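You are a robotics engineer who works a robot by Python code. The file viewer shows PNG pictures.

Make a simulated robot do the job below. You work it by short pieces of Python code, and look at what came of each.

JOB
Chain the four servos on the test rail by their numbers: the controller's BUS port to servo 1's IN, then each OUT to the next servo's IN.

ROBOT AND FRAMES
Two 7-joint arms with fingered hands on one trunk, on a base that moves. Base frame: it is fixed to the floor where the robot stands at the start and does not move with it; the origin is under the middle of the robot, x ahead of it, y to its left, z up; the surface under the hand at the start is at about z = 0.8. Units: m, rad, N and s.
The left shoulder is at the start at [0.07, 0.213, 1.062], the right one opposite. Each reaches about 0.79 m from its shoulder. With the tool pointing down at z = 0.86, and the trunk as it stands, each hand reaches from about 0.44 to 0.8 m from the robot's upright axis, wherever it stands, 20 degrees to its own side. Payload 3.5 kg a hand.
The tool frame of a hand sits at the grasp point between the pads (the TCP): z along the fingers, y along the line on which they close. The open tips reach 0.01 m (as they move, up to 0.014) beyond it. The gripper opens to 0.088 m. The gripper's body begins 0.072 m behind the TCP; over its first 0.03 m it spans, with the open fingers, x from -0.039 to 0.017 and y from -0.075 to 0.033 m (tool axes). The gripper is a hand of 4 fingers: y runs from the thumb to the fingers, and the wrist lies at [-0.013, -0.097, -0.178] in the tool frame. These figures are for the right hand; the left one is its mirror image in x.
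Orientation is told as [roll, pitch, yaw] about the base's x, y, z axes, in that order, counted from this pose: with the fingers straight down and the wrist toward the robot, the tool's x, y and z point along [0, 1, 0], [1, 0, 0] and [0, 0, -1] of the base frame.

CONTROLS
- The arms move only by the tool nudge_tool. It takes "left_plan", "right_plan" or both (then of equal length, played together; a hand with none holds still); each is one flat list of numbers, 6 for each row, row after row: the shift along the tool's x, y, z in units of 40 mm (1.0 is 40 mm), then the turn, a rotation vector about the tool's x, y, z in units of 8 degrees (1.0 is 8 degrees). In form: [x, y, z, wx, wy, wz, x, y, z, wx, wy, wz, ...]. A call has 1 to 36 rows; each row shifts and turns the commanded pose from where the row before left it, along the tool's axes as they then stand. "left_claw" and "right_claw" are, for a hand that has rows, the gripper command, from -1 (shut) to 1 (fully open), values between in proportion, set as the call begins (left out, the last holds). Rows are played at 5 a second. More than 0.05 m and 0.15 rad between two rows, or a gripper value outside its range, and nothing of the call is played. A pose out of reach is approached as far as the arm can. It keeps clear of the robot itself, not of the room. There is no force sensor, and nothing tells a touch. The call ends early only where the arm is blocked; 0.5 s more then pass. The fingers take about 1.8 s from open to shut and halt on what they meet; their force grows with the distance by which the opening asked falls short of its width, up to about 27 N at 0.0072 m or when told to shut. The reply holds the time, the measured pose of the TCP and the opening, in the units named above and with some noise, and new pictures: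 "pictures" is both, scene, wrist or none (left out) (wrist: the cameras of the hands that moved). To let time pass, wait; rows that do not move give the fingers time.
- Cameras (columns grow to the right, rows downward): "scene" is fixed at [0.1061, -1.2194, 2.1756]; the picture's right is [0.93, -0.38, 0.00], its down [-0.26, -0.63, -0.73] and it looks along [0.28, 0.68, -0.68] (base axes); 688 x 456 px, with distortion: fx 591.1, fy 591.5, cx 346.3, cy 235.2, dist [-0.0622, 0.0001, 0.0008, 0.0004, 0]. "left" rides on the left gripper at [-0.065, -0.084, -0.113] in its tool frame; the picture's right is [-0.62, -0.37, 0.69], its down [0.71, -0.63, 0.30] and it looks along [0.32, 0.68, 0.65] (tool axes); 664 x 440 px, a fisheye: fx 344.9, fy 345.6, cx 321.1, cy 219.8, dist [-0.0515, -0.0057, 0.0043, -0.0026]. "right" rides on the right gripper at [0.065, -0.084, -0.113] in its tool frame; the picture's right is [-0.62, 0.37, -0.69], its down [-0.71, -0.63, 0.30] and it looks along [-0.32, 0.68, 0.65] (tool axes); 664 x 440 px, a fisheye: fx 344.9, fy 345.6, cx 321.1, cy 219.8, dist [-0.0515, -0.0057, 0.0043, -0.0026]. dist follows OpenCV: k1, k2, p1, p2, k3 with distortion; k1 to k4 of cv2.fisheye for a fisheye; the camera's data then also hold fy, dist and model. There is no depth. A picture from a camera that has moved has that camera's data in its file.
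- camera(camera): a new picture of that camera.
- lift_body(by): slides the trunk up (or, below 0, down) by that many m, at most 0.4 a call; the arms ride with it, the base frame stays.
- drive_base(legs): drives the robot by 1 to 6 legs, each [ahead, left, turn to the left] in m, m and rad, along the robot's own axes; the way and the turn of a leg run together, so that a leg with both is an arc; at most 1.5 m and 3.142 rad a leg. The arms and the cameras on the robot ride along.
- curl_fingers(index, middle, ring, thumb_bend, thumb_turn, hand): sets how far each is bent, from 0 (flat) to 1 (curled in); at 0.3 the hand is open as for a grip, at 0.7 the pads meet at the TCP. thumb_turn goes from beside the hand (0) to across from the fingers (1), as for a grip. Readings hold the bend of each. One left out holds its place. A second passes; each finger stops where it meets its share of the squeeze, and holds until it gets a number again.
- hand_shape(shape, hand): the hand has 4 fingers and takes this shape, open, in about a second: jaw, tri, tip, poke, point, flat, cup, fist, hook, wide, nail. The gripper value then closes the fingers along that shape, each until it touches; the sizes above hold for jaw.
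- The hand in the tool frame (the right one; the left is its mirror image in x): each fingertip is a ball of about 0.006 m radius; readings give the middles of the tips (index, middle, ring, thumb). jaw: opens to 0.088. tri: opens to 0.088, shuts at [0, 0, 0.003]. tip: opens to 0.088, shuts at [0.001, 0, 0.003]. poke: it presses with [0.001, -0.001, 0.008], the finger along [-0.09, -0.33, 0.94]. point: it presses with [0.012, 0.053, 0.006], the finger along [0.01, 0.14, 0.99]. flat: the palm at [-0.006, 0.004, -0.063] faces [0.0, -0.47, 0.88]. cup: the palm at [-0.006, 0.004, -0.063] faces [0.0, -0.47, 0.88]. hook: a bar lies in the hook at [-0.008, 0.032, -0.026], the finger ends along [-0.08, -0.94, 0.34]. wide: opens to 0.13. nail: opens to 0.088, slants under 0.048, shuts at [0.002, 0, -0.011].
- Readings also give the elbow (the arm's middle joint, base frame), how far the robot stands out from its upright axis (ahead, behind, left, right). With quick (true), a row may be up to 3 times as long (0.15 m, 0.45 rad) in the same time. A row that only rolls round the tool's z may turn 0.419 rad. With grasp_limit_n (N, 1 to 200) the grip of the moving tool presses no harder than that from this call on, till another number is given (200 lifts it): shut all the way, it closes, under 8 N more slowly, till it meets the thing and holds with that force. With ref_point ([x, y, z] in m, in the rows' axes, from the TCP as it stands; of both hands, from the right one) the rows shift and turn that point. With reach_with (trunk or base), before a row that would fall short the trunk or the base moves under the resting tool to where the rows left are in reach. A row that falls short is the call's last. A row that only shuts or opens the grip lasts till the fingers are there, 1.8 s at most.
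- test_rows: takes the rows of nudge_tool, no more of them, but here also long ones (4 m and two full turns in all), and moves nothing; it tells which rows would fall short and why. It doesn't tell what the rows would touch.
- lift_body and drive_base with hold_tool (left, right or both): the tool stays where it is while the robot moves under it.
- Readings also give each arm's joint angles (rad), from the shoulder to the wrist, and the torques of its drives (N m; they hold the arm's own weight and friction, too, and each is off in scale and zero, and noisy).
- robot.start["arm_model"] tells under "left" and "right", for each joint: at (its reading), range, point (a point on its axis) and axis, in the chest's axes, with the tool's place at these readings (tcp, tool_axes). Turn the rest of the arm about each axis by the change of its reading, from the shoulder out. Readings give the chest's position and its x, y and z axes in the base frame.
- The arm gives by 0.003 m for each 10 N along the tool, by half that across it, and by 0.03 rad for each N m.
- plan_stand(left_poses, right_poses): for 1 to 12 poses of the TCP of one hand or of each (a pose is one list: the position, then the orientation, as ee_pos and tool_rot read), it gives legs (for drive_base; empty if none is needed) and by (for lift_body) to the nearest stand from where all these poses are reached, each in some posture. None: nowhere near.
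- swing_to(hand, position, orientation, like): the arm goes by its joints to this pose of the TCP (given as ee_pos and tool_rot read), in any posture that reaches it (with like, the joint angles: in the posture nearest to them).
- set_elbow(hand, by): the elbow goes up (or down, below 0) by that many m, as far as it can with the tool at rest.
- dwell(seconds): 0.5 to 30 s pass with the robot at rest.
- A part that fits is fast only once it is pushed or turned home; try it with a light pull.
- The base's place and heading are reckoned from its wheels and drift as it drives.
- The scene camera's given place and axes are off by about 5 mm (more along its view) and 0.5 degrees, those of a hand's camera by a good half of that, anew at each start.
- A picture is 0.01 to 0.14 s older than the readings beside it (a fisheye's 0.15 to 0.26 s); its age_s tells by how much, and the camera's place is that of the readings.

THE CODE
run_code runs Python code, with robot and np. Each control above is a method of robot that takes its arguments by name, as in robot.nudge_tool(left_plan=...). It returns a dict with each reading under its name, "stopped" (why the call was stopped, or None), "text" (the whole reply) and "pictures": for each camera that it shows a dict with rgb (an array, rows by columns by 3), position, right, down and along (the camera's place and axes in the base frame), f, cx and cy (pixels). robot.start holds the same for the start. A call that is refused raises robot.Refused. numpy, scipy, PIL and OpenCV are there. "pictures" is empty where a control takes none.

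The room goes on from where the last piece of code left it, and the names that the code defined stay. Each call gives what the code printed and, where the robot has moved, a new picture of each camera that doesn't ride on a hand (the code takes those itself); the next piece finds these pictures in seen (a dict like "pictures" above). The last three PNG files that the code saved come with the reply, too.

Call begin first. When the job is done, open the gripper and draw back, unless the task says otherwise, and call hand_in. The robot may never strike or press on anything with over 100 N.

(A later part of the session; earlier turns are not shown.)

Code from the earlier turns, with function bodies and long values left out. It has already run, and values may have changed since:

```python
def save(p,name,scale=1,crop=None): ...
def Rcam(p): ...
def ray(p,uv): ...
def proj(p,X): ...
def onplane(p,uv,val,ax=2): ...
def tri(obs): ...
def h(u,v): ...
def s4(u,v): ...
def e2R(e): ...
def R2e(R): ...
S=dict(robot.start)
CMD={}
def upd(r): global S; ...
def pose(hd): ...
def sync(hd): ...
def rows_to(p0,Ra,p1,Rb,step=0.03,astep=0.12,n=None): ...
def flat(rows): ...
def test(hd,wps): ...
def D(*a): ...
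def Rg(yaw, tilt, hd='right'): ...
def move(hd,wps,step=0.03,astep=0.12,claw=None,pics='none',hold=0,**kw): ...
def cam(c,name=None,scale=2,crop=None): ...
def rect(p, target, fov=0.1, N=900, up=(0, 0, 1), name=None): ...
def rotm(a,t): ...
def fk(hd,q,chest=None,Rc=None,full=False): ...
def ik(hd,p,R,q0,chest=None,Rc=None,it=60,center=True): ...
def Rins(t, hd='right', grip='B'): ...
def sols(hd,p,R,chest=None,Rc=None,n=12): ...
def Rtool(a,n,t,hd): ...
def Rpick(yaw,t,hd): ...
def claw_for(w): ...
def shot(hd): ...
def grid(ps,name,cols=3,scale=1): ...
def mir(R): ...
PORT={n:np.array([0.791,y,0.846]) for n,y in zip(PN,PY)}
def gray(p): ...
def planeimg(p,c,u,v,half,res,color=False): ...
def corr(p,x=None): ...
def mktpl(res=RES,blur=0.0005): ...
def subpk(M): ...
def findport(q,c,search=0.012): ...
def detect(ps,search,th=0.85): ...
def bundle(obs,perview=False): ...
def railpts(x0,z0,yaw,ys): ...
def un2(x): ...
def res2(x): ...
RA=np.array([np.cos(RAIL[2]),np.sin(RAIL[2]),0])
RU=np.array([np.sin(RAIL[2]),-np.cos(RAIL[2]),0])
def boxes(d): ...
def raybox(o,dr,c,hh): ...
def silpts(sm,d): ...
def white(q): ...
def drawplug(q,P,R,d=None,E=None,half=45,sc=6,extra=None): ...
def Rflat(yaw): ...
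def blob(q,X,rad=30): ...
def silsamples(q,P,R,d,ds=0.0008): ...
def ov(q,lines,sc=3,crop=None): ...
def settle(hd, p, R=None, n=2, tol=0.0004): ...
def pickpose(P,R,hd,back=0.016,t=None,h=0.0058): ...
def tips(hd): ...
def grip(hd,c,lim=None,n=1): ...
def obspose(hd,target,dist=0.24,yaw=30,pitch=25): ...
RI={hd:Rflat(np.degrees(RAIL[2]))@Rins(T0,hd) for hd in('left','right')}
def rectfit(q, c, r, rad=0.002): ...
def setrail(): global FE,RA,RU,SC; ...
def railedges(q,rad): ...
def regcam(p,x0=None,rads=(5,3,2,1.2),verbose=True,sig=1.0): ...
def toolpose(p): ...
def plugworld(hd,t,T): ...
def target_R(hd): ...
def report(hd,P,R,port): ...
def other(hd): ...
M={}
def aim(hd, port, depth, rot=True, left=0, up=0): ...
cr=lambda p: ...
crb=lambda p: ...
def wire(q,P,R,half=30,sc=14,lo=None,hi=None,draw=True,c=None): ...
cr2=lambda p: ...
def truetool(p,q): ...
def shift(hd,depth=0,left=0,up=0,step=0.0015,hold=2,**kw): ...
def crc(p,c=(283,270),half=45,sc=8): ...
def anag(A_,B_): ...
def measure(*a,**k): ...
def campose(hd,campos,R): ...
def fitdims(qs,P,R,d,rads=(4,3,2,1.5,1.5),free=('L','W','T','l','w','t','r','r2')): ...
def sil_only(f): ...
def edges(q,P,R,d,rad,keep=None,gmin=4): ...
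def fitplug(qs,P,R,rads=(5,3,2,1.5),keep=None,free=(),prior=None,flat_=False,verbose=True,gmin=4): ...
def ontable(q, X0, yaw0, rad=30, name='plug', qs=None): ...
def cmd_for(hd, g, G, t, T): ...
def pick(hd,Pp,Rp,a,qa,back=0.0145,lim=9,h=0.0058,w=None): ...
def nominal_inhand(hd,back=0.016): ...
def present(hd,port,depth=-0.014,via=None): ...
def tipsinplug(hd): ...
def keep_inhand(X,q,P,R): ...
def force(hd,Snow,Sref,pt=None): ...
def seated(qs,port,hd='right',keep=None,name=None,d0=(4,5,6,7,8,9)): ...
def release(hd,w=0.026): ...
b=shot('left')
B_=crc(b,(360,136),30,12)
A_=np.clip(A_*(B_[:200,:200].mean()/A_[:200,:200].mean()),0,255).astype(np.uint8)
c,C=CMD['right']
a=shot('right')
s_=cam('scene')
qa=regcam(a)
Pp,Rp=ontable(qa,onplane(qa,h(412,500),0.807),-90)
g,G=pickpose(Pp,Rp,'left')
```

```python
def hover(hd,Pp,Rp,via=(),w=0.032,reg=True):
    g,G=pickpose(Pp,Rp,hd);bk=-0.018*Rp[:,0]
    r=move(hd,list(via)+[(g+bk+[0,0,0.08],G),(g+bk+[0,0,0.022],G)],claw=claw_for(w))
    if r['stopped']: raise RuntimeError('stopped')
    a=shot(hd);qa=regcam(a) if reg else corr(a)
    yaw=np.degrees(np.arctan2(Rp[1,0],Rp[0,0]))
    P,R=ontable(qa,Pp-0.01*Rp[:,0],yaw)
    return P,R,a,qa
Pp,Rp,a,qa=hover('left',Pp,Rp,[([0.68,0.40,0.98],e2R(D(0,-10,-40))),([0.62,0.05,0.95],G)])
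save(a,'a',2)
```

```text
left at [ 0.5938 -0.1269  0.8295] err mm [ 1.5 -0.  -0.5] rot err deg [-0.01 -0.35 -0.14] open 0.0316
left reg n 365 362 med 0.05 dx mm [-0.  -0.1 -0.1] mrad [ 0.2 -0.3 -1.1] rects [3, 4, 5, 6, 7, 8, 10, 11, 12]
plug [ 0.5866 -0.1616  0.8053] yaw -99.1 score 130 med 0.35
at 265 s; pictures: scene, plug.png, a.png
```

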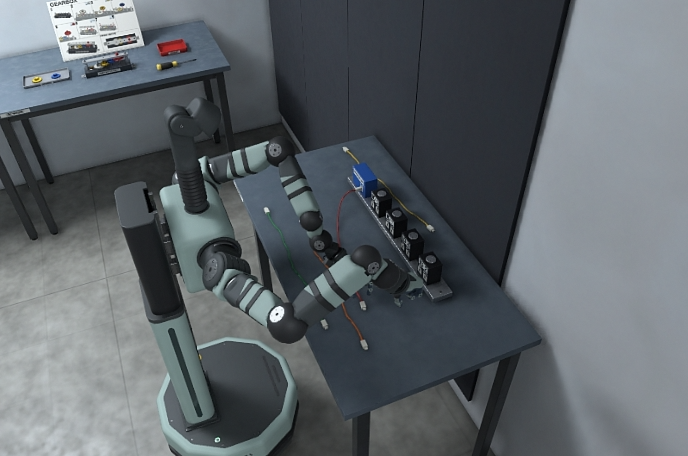

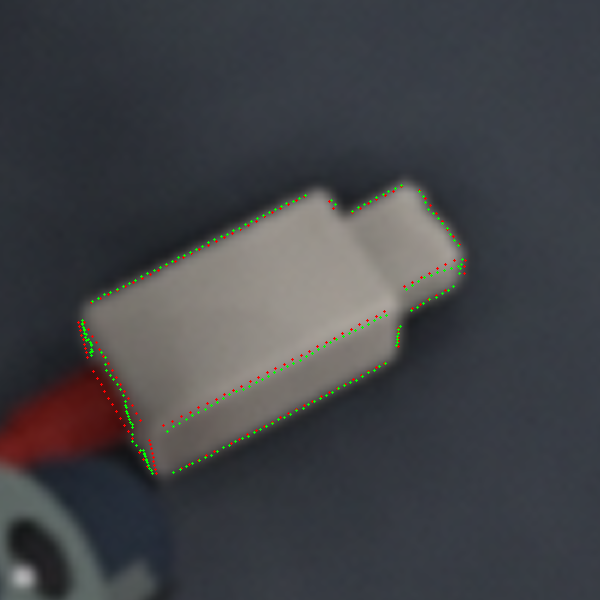

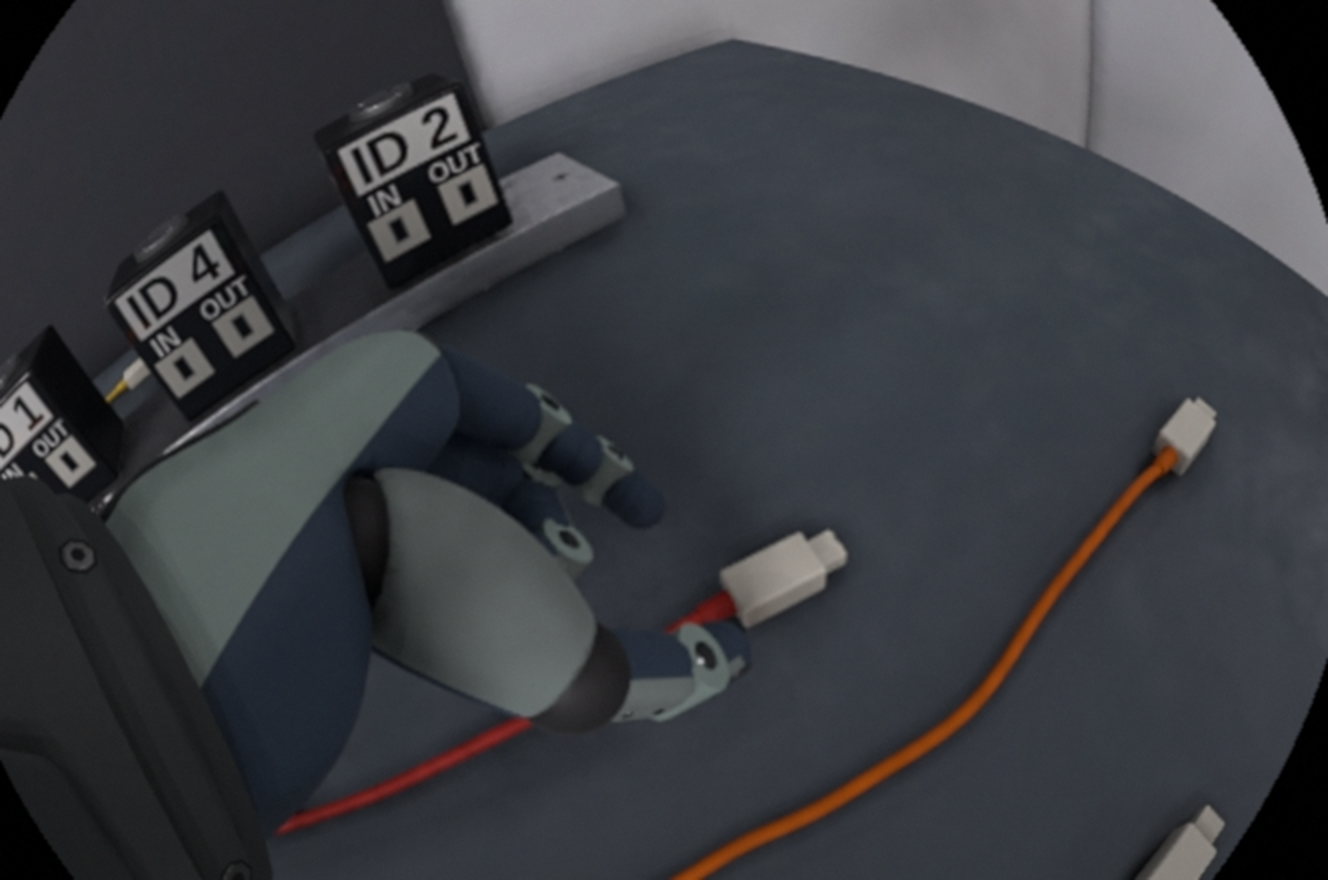

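```python
x=pick('left',Pp,Rp,a,qa,back=0.016,h=0.0052)
c,C=CMD['left']
present('left','1I',-0.016,via=[([0.62,0.0,0.88],Rpick(-60,35,'left'))])
o,O=obspose('right',PORT['1I']-0.035*RA,0.23,50,10);print(o)
move('right',[(o+[-0.03,-0.08,0.08],O),(o,O)])
measure('left','1I',rads=(5,3,2,1.5,1.2),verbose=True);print(tipsinplug('left'))
grid([M['a'],M['b']],'a',2,1.3)
```

```text
true-cmd [ 1.5  0.8 -0.3]
left at [ 0.5887 -0.144   0.8239] err mm [0.8 1.  0.2] rot err deg [ 0.11 -0.55 -0.14] open 0.0316
left at [ 0.5895 -0.143   0.8085] err mm [1.6 2.  0.8] rot err deg [-0.05 -0.46  0.03] open 0.0323
open 0.022 [-0.0005, 0.0168, 0.0031] [-0.0015, -0.0173, 0.0029] [ 0.59   -0.1446  0.8091]
open 0.0086 [-0.0007, 0.0101, 0.0034] [-0.0006, -0.0107, 0.0029] [ 0.5895 -0.1448  0.8088]
left at [ 0.5875 -0.145   0.8374] err mm [-0.4  0.  -0.3] rot err deg [ 0.36 -0.07 -0.03] open 0.0085
left at [0.7379 0.1126 0.8445] err mm [ 0.2 -0.8 -1.1] rot err deg [ 0.19 -0.1  -0.23] open 0.0061
left at [0.7509 0.112  0.8452] err mm [ 1.2 -1.5 -0.4] rot err deg [ 0.19 -0.11 -0.06] open 0.0061
[ 0.7457 -0.0034  0.8684]
right at [ 0.7473 -0.0041  0.8684] err mm [ 1.6 -0.7 -0. ] rot err deg [-0.2  -0.2   0.31] open 0.0261
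left reg n 262 256 med 0.11 dx mm [-0.4 -1.1 -0.4] mrad [-0.1  3.  -0.7] rects [1, 2, 3, 4, 5, 6, 9, 10, 11]
right reg n 314 308 med 0.1 dx mm [-1.4 -0.2  1.5] mrad [-1.1 -0.2  0.7] rects [0, 1, 2, 3, 4, 5, 6, 9, 10, 11]
n [68, 130] med res 0.34 inl 0.75
n [68, 130] shift in hand mm [-0.2 -1.7  0.1] deg [-1.5  1.5  2.7] true-read mm [ 0.2 -1.   0.4] read-cmd [ 0.2  1.  -0.5]
nose vs slot: depth -15.87 left -1.45 up -0.14 mm | roll -1.4 pitch 1.3 yaw 2.6 deg
[[-14.5628  11.1312   2.5678]
 [-15.1524 -10.5926   3.5415]]
at 285 s; pictures: scene, plug.png, a.png
```

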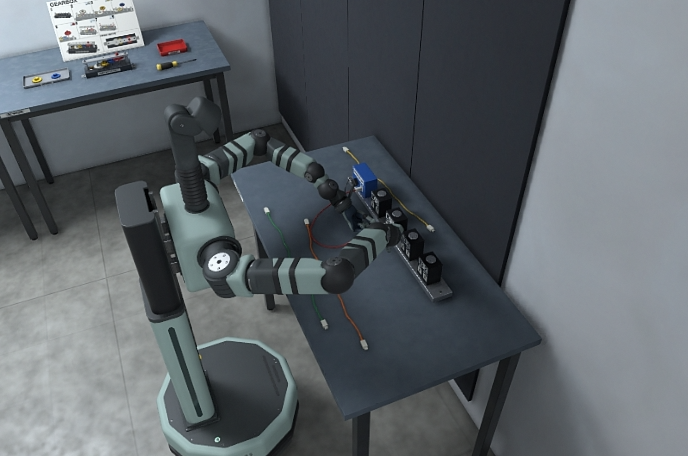

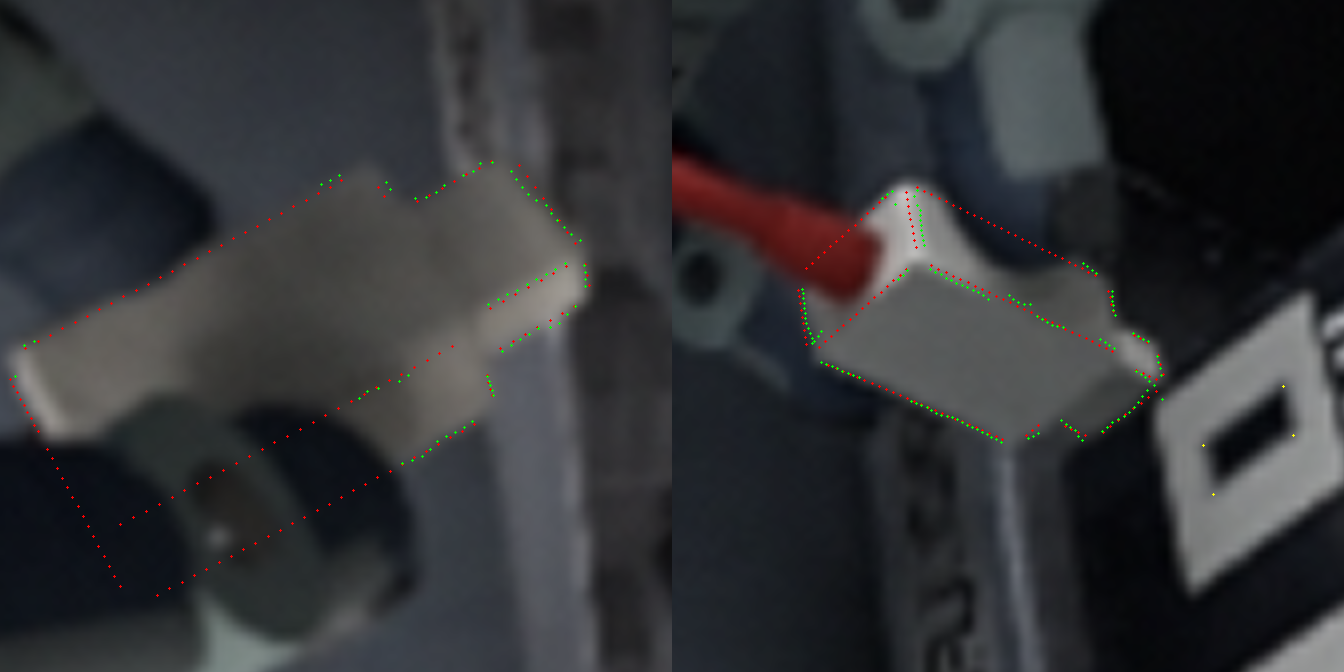

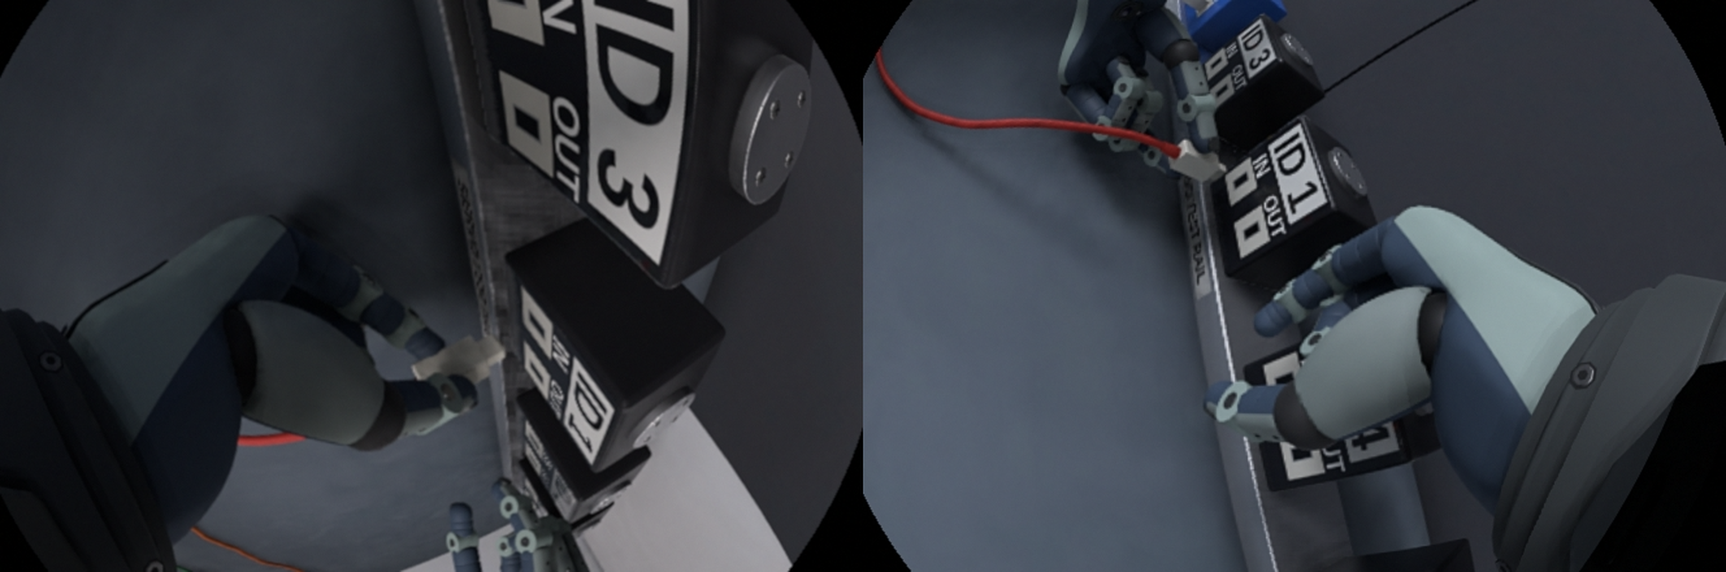

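```python
REF={}
def align(hd,port,tol=0.35):
    c,C=aim(hd,port,-0.006,up=0.0002)
    move(hd,[(c-0.004*RA,C),(c,C)],step=0.002,astep=0.015,hold=1)
    for k in range(4):
        e,rv=measure(hd,port,rads=(3,2,1.5,1.2),name='p1')
        lat=np.hypot(e@RU,e[2]-0.0002)*1e3
        if k>0 and lat<tol and np.abs(rv).max()<3.5: break
        c,C=aim(hd,port,-0.003,rot=np.abs(rv).max()>3,up=0.0002)
        move(hd,[(c,C)],step=0.001,astep=0.015,hold=1)
    else: print('NOT ALIGNED');return False
    REF[hd]=M['a']['S'];return True
def enter(hd,port,to=1.8):
    e=M['e'];shift(hd,to-e@RA*1e3,e@RU*1e3,0.2-e[2]*1e3,step=0.001,hold=0)
    measure(hd,port,rads=(3,2,1.5,1.2));print('force',force(hd,S,REF[hd])[0],tipsinplug(hd))
if align('left','1I'): enter('left','1I')
```

```text
left at [0.7586 0.1158 0.8454] err mm [-1.2 -0.4 -0. ] rot err deg [-0.03 -0.12 -0.13] open 0.0058
n [66, 135] shift in hand mm [ 0.3 -0.3 -0.1] deg [-0.6  0.1 -0.8] true-read mm [1.  0.1 0.1] read-cmd [-1.1 -0.3  0.2]
nose vs slot: depth -6.17 left -0.45 up 0.46 mm | roll -0.8 pitch 0.1 yaw -0.7 deg
left at [0.7625 0.1168 0.845 ] err mm [-0.4  0.1 -0.2] rot err deg [-0.01 -0.17  0.04] open 0.0058
n [63, 132] shift in hand mm [-0.1  0.1 -0. ] deg [-0.5 -0.1  0.4] true-read mm [-0.1  0.1  0. ] read-cmd [-0.2  0.3  0. ]
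nose vs slot: depth -3.36 left 0.73 up -0.08 mm | roll -1.3 pitch 0.0 yaw -0.3 deg
left at [0.763  0.1165 0.845 ] err mm [-0.3  0.6 -0.5] rot err deg [ 0.03 -0.21 -0.02] open 0.0058
n [73, 129] shift in hand mm [ 0.3  0.1 -0. ] deg [-0.3 -0.7 -0.4] true-read mm [ 0.3 -0.5  0.5] read-cmd [-0.1  0.8 -0.4]
nose vs slot: depth -2.13 left -0.07 up 0.33 mm | roll -1.6 pitch -0.6 yaw -0.7 deg
left at [0.7667 0.1157 0.8463] err mm [-0.5 -0.4  1. ] rot err deg [-0.04 -0.12 -0.02] open 0.0058
n [55, 103] shift in hand mm [-0.6 -0.2 -0.3] deg [ 0.7  1.3 -0. ] true-read mm [-0.2  0.6 -0.1] read-cmd [-0.4 -0.5  1. ]
nose vs slot: depth 0.30 left -0.30 up 0.48 mm | roll -0.9 pitch 0.6 yaw -0.7 deg
force [ 2.3 -0.9 -0.2] [[-14.3539  10.8072   2.7057]
 [-15.1973 -10.9185   3.4171]]
at 292 s; pictures: scene, p1.png, plug.png
```

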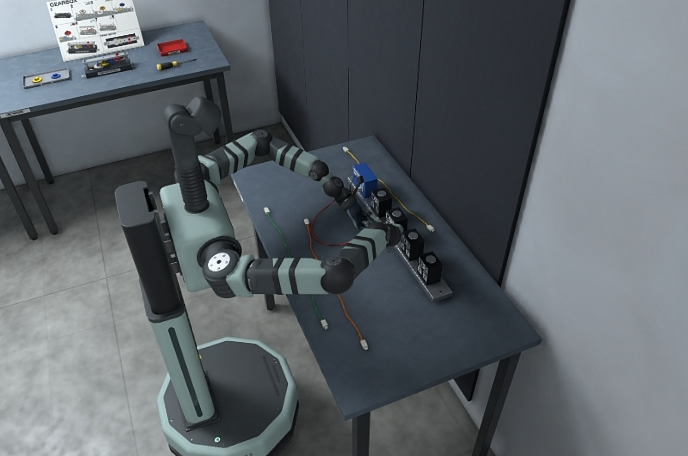

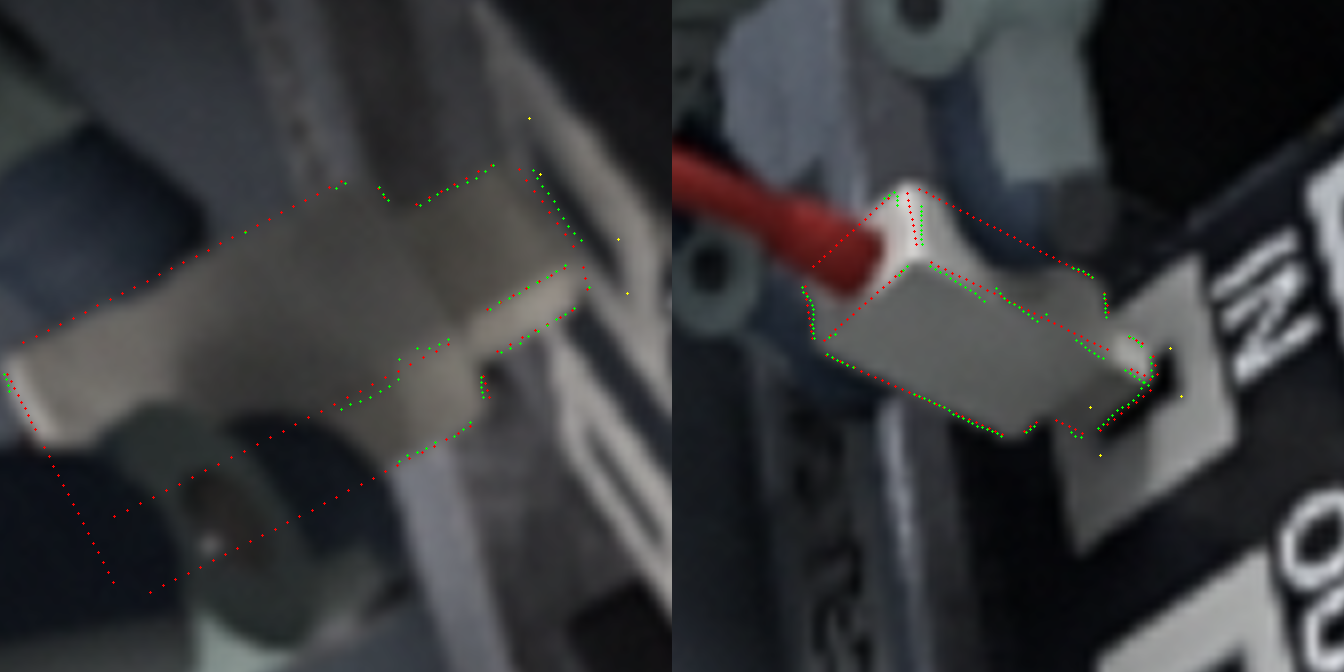

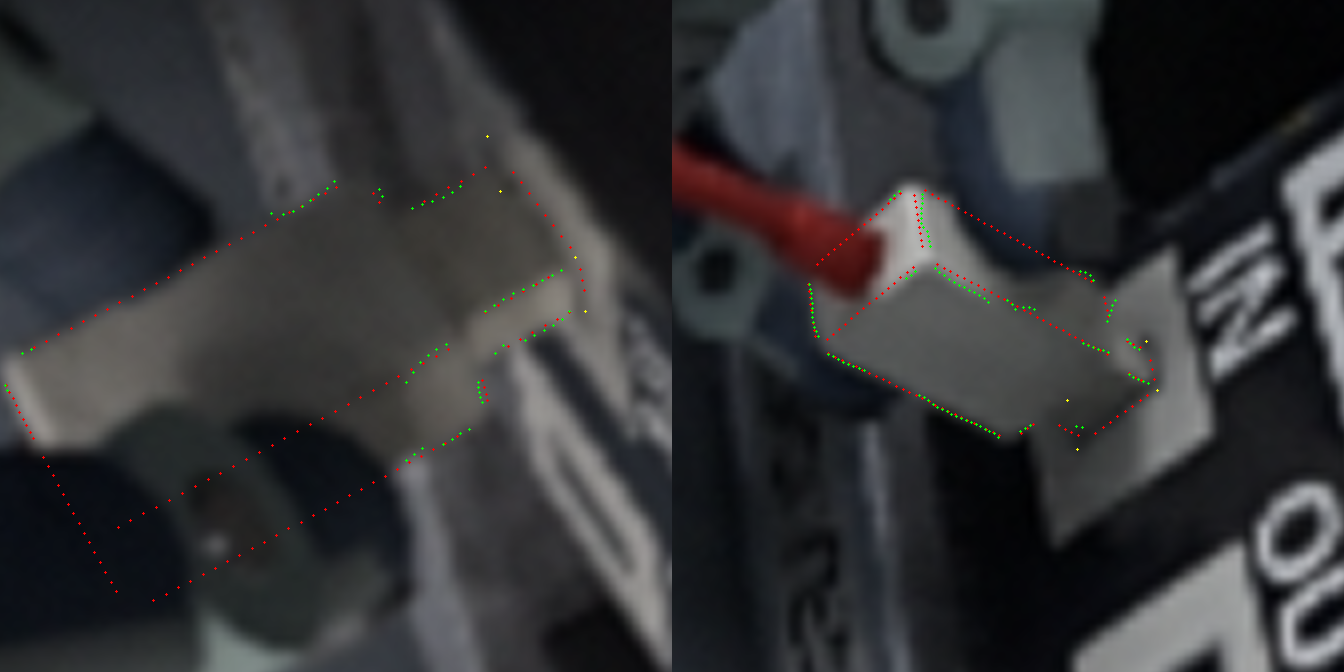

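```python
def push(hd,port,d,gain=0.8,lat=(0,0),rads=(4,3,2,1.5,1.2),name='plug'):
    rv=M['rv'];lev=0.022*np.pi/180*1e3*gain
    l_=np.clip(rv[2]*lev,-1.5,1.5)+lat[0];u_=np.clip(-rv[1]*lev,-1.5,1.5)+lat[1]
    shift(hd,d,l_,u_,step=0.0012,hold=0)
    measure(hd,port,rads=rads,name=name);M['F']=force(hd,S,REF[hd])[0];print('force',M['F'],'tips',np.round(tipsinplug(hd),1).tolist())
push('left','1I',2,lat=(0.4,-0.2),name='p1')
if M['e']@RA>0.0009 and np.abs(M['rv']).max()<6: push('left','1I',2.5)
```

```text
left at [0.7692 0.1172 0.8457] err mm [-0.   1.   0.8] rot err deg [ 0.02 -0.15  0.1 ] open 0.0063
n [55, 108] shift in hand mm [-1.   0.1  0.7] deg [ 2.  -2.9 -0.2] true-read mm [-0.8 -1.  -0.7] read-cmd [0.2 1.1 1. ]
nose vs slot: depth 1.28 left -0.20 up 0.61 mm | roll 1.1 pitch -2.3 yaw -0.9 deg
force [ 3.1 -0.6  0.2] tips [[-13.3, 9.7, 2.5], [-14.3, -10.5, 3.4]]
left at [0.7697 0.1162 0.8453] err mm [-2.   0.2 -0.4] rot err deg [ 0.09 -0.08 -0.13] open 0.0074
n [48, 99] shift in hand mm [-0.3  0.5 -0. ] deg [0.  0.2 1.5] true-read mm [-0.1 -0.6  0.1] read-cmd [-2.1  0.2 -0.5]
nose vs slot: depth 1.83 left -0.13 up 0.64 mm | roll 1.2 pitch -2.0 yaw 0.4 deg
force [ 6.4 -1.4  0.4] tips [[-12.9, 9.7, 2.3], [-14.0, -10.5, 3.3]]
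at 295 s; pictures: scene, p1.png, plug.png
```

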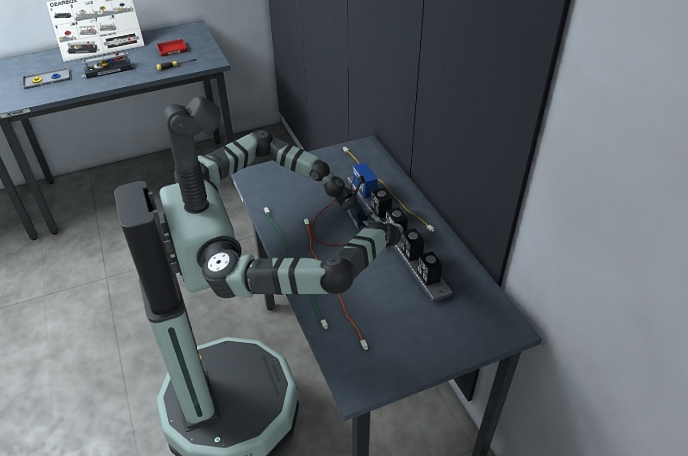

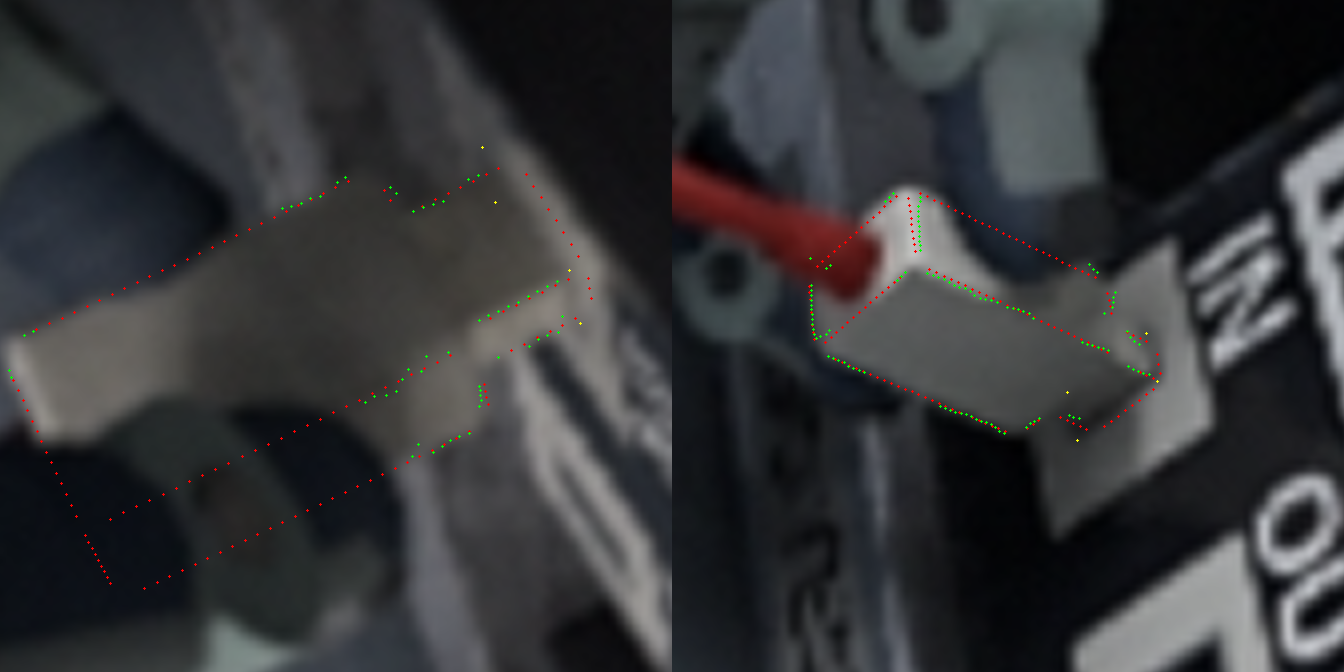

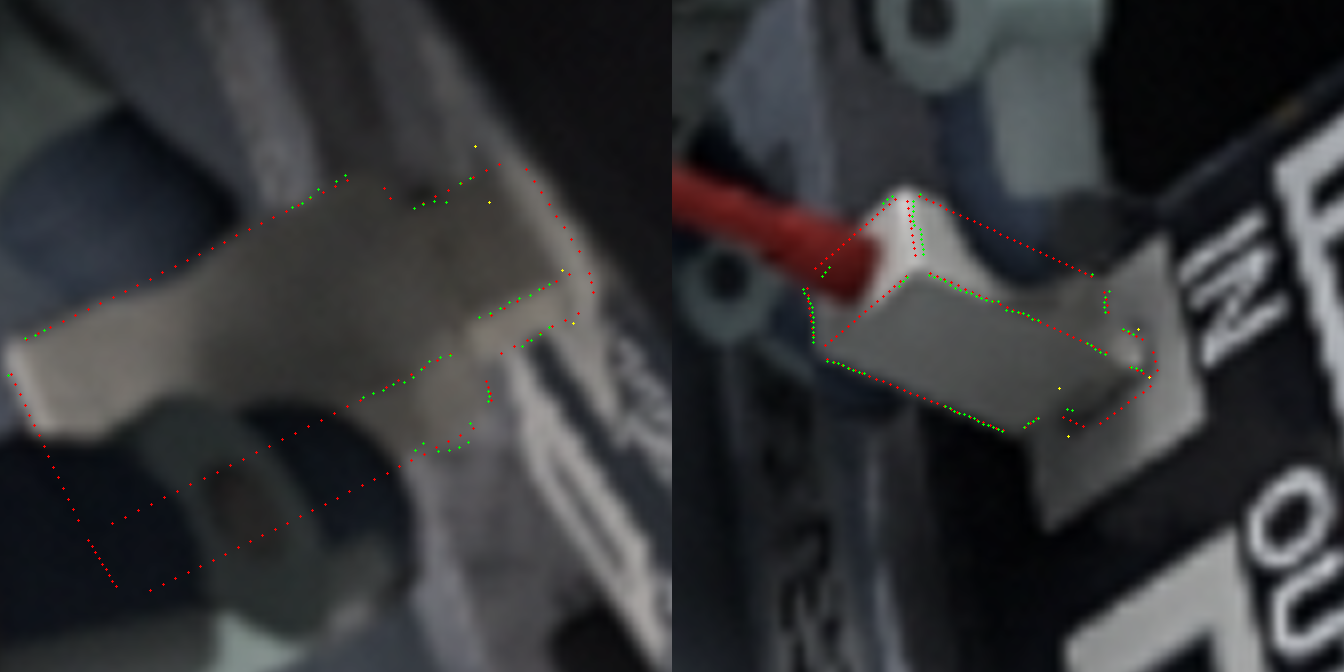

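```python
push('left','1I',3,gain=0.5,name='p1')
grip('left',-1,14,1)
if M['e']@RA>0.0022 and np.abs(M['rv']).max()<7: push('left','1I',4,gain=0.5)
```

```text
left at [0.7713 0.1159 0.8449] err mm [-3.4 -0.2 -1.1] rot err deg [ 0.04  0.04 -0.24] open 0.0074
n [44, 94] shift in hand mm [-0.8 -0.4  0. ] deg [ 0.5  0.  -2.5] true-read mm [0.2 0.6 0.3] read-cmd [-3.3 -0.2 -1.2]
nose vs slot: depth 3.13 left -0.04 up 0.43 mm | roll 1.8 pitch -1.9 yaw -2.1 deg
force [ 9.2 -2.   0.4] tips [[-12.2, 9.8, 2.0], [-13.3, -10.4, 3.1]]
open 0.0072 [-0.0007, 0.0095, 0.0042] [-0.0009, -0.0101, 0.0022] [0.7715 0.1158 0.8452]
left at [0.7758 0.115  0.8457] err mm [-2.9 -0.7 -0.7] rot err deg [ 0.07 -0.01 -0.13] open 0.008
n [20, 85] shift in hand mm [ 0.7  0.9 -0.7] deg [0.3 0.5 1.8] true-read mm [-0.2  0.3 -0.5] read-cmd [-2.9 -0.7 -0.4]
nose vs slot: depth 7.89 left -0.17 up 0.09 mm | roll 2.1 pitch -1.4 yaw -0.3 deg
force [ 7.7 -1.4  0.6] tips [[-13.7, 10.1, 2.1], [-13.1, -10.4, 3.9]]
at 298 s; pictures: scene, p1.png, plug.png
```

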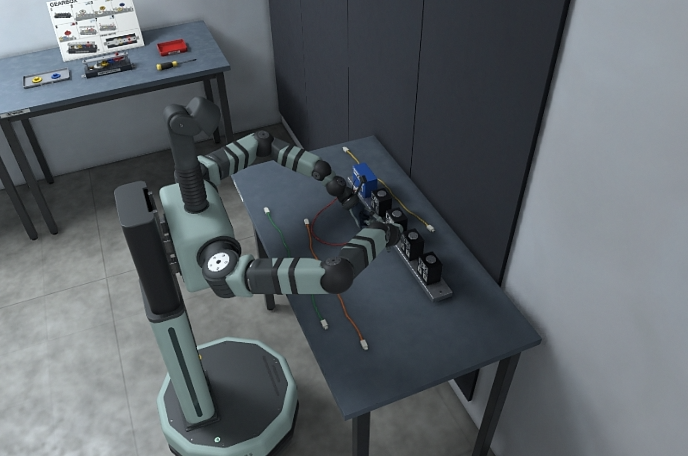

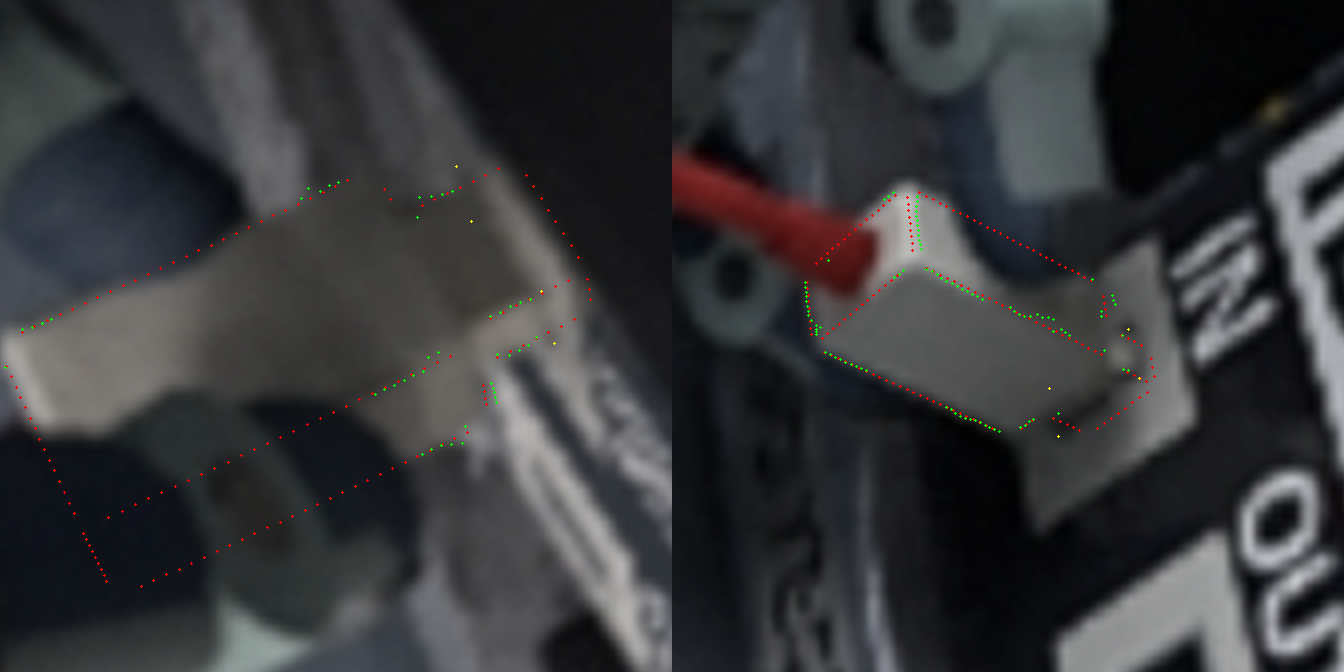

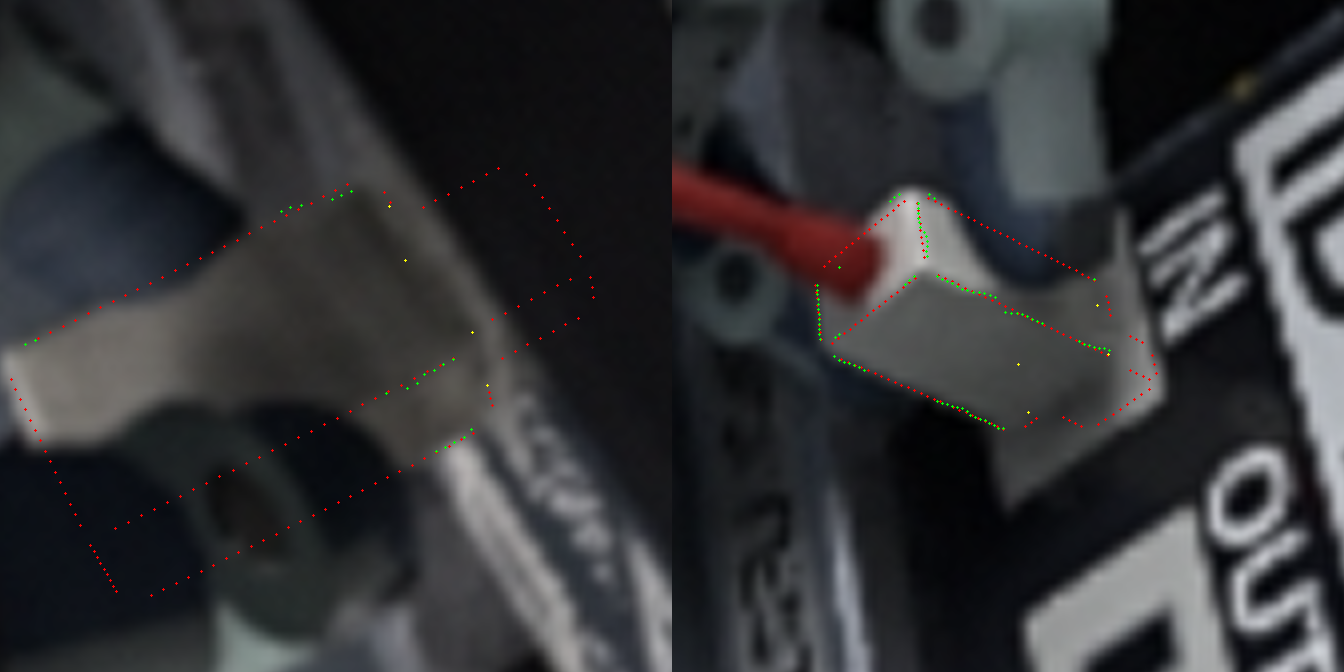

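```python
def finish(hd,port,extra=3,pull=-2.5):
    ob=other(hd)
    shift(hd,extra,0,0,step=0.0015,hold=0);b=shot(ob);F=force(hd,S,REF[hd])[0];print('home force',F)
    d1,_=seated([regcam(b,verbose=False)],port,hd,keep=keep_inhand,d0=(6,7,8,9))
    for k in range(8):
        st=float(np.clip((F[0]-pull)/2.2,1.0,5));shift(hd,-st,0,0,step=0.0025,hold=1);F=force(hd,S,REF[hd])[0];print('  F',F)
        if F[0]<pull: break
    b=shot(ob);F=force(hd,S,REF[hd])[0];print('pull force',F)
    d2,_=seated([regcam(b,verbose=False)],port,hd,keep=keep_inhand,d0=(4,5,6,7,8,9))
    if d2<d1-0.8: print('BACKED OUT');return False
    shift(hd,float(np.clip(-F[0]/2+0.7,0,3)),0,0,step=0.003,hold=0)
    release(hd)
    a=shot(hd);b=shot(ob);seated([regcam(a,verbose=False),regcam(b,verbose=False)],port,hd,name='plug',d0=(6,7,8,9));grid([a,b],'a',2,1.3);return True
finish('left','1I')
```

```text
left at [0.7769 0.1149 0.8456] err mm [-4.8 -0.9 -0.8] rot err deg [ 0.08 -0.   -0.24] open 0.0087
home force [12.  -1.4 -0.1]
1I seated depth 8.42 of 8 rot [ 0.   0.1 -0.1] score 38
left at [0.7757 0.1146 0.8461] err mm [-1.  -1.1 -0.3] rot err deg [ 0.07 -0.02 -0.3 ] open 0.0087
  F [6.5 0.1 1.1]
left at [0.7739 0.1152 0.8455] err mm [ 1.3 -0.5 -0.9] rot err deg [ 0.09  0.   -0.13] open 0.0077
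  F [-2.4  0.8  0.8]
left at [0.7734 0.1151 0.8455] err mm [ 1.8 -0.6 -0.9] rot err deg [ 0.04  0.04 -0.13] open 0.0073
  F [-2.8 -0.6  0.1]
pull force [-3.4  0.2  0.5]
1I seated depth 8.59 of 8 rot [-0.1  0.5 -0.4] score 33
left at [0.7737 0.1156 0.8469] err mm [-0.3 -0.1  0.5] rot err deg [ 0.07  0.07 -0.19] open 0.0061
open 0.0247 [0.0002, 0.0182, 0.004] [-0.0015, -0.0203, 0.0028] [0.7741 0.1158 0.8471]
left at [0.7618 0.1364 0.8456] err mm [ 1.4 -0.2 -1. ] rot err deg [ 0.07 -0.02 -0.07] open 0.0247
left at [0.7454 0.1579 0.8879] err mm [-1.3  0.3  1.1] rot err deg [ 0.13 -0.03 -0.24] open 0.0247
1I seated depth 7.67 of 8 rot [-0.1  1.1 -0. ] score 140
at 309 s; pictures: scene, plug.png, a.png
```

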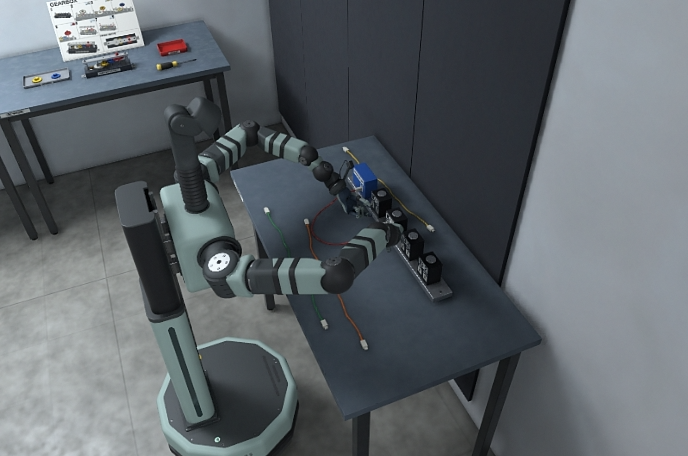

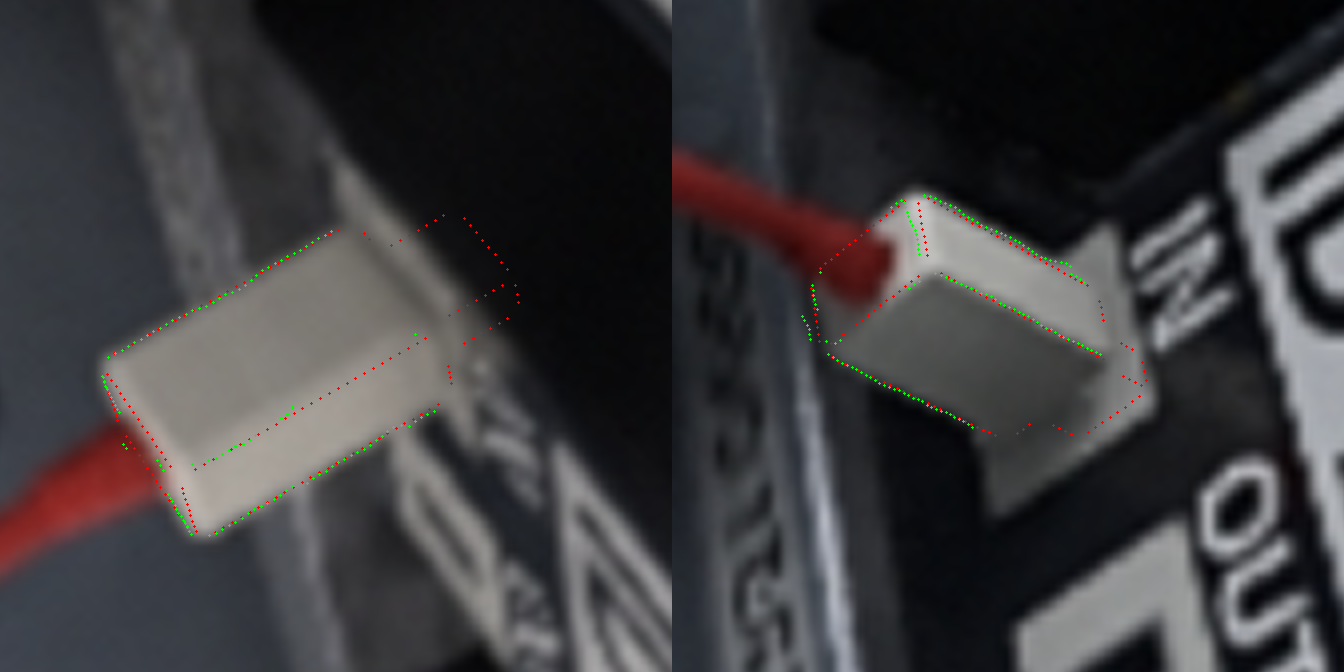

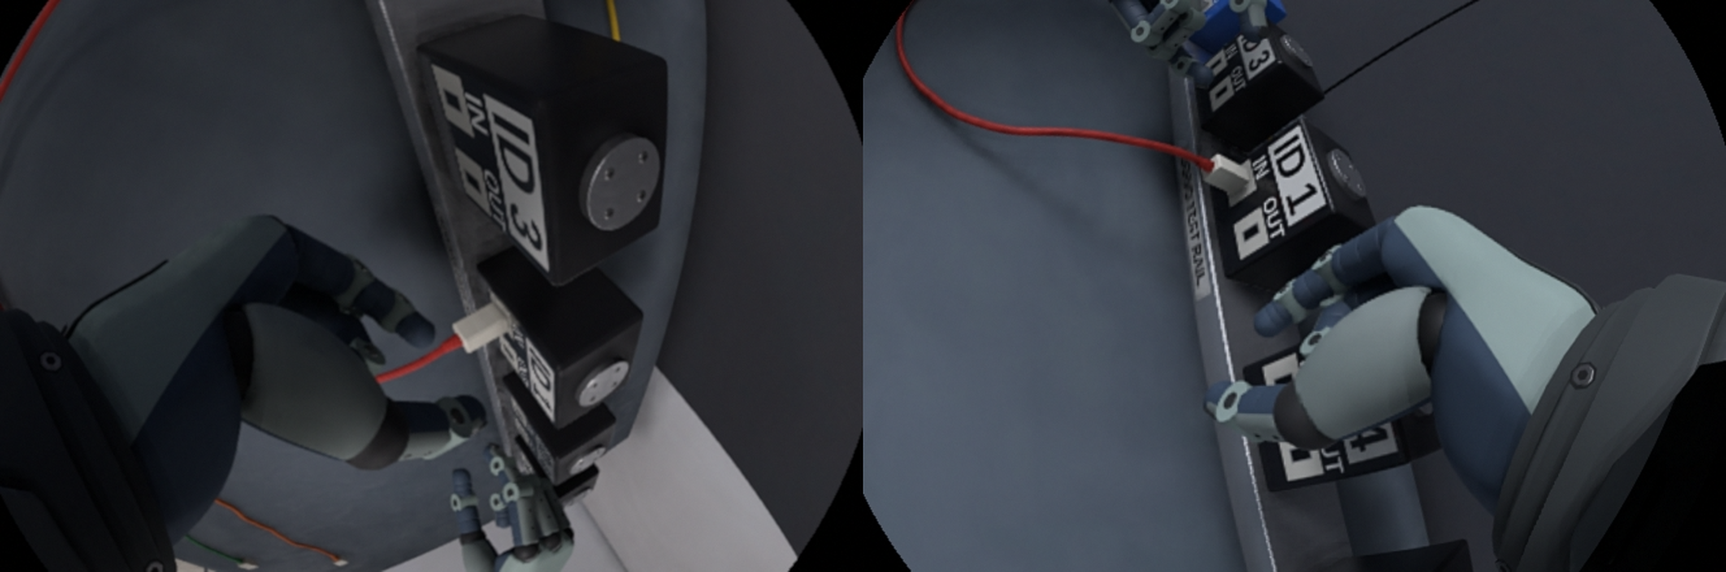

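```python
c,C=CMD['left'];move('left',[(c+[-0.02,0.02,0.08],C),([0.62,0.42,1.0],e2R(D(0,0,-30)))])
c,C=CMD['right'];move('right',[(c+[-0.04,0,0.08],C),([0.60,0.08,0.96],Rpick(80,25,'right'))])
a=shot('right');b=shot('left');save(a,'a',2);save(b,'b',2)
s_=cam('scene');save(s_,'s',4,(230,120,550,430))
```

```text
left at [0.6201 0.4202 1.0009] err mm [0.1 0.2 0.9] rot err deg [ 0.19 -0.24 -0.6 ] open 0.0244
right at [0.6014 0.0796 0.9602] err mm [ 1.4 -0.4  0.2] rot err deg [ 0.17 -0.26  0.43] open 0.0261
at 320 s; pictures: scene, a.png, b.png, s.png
```

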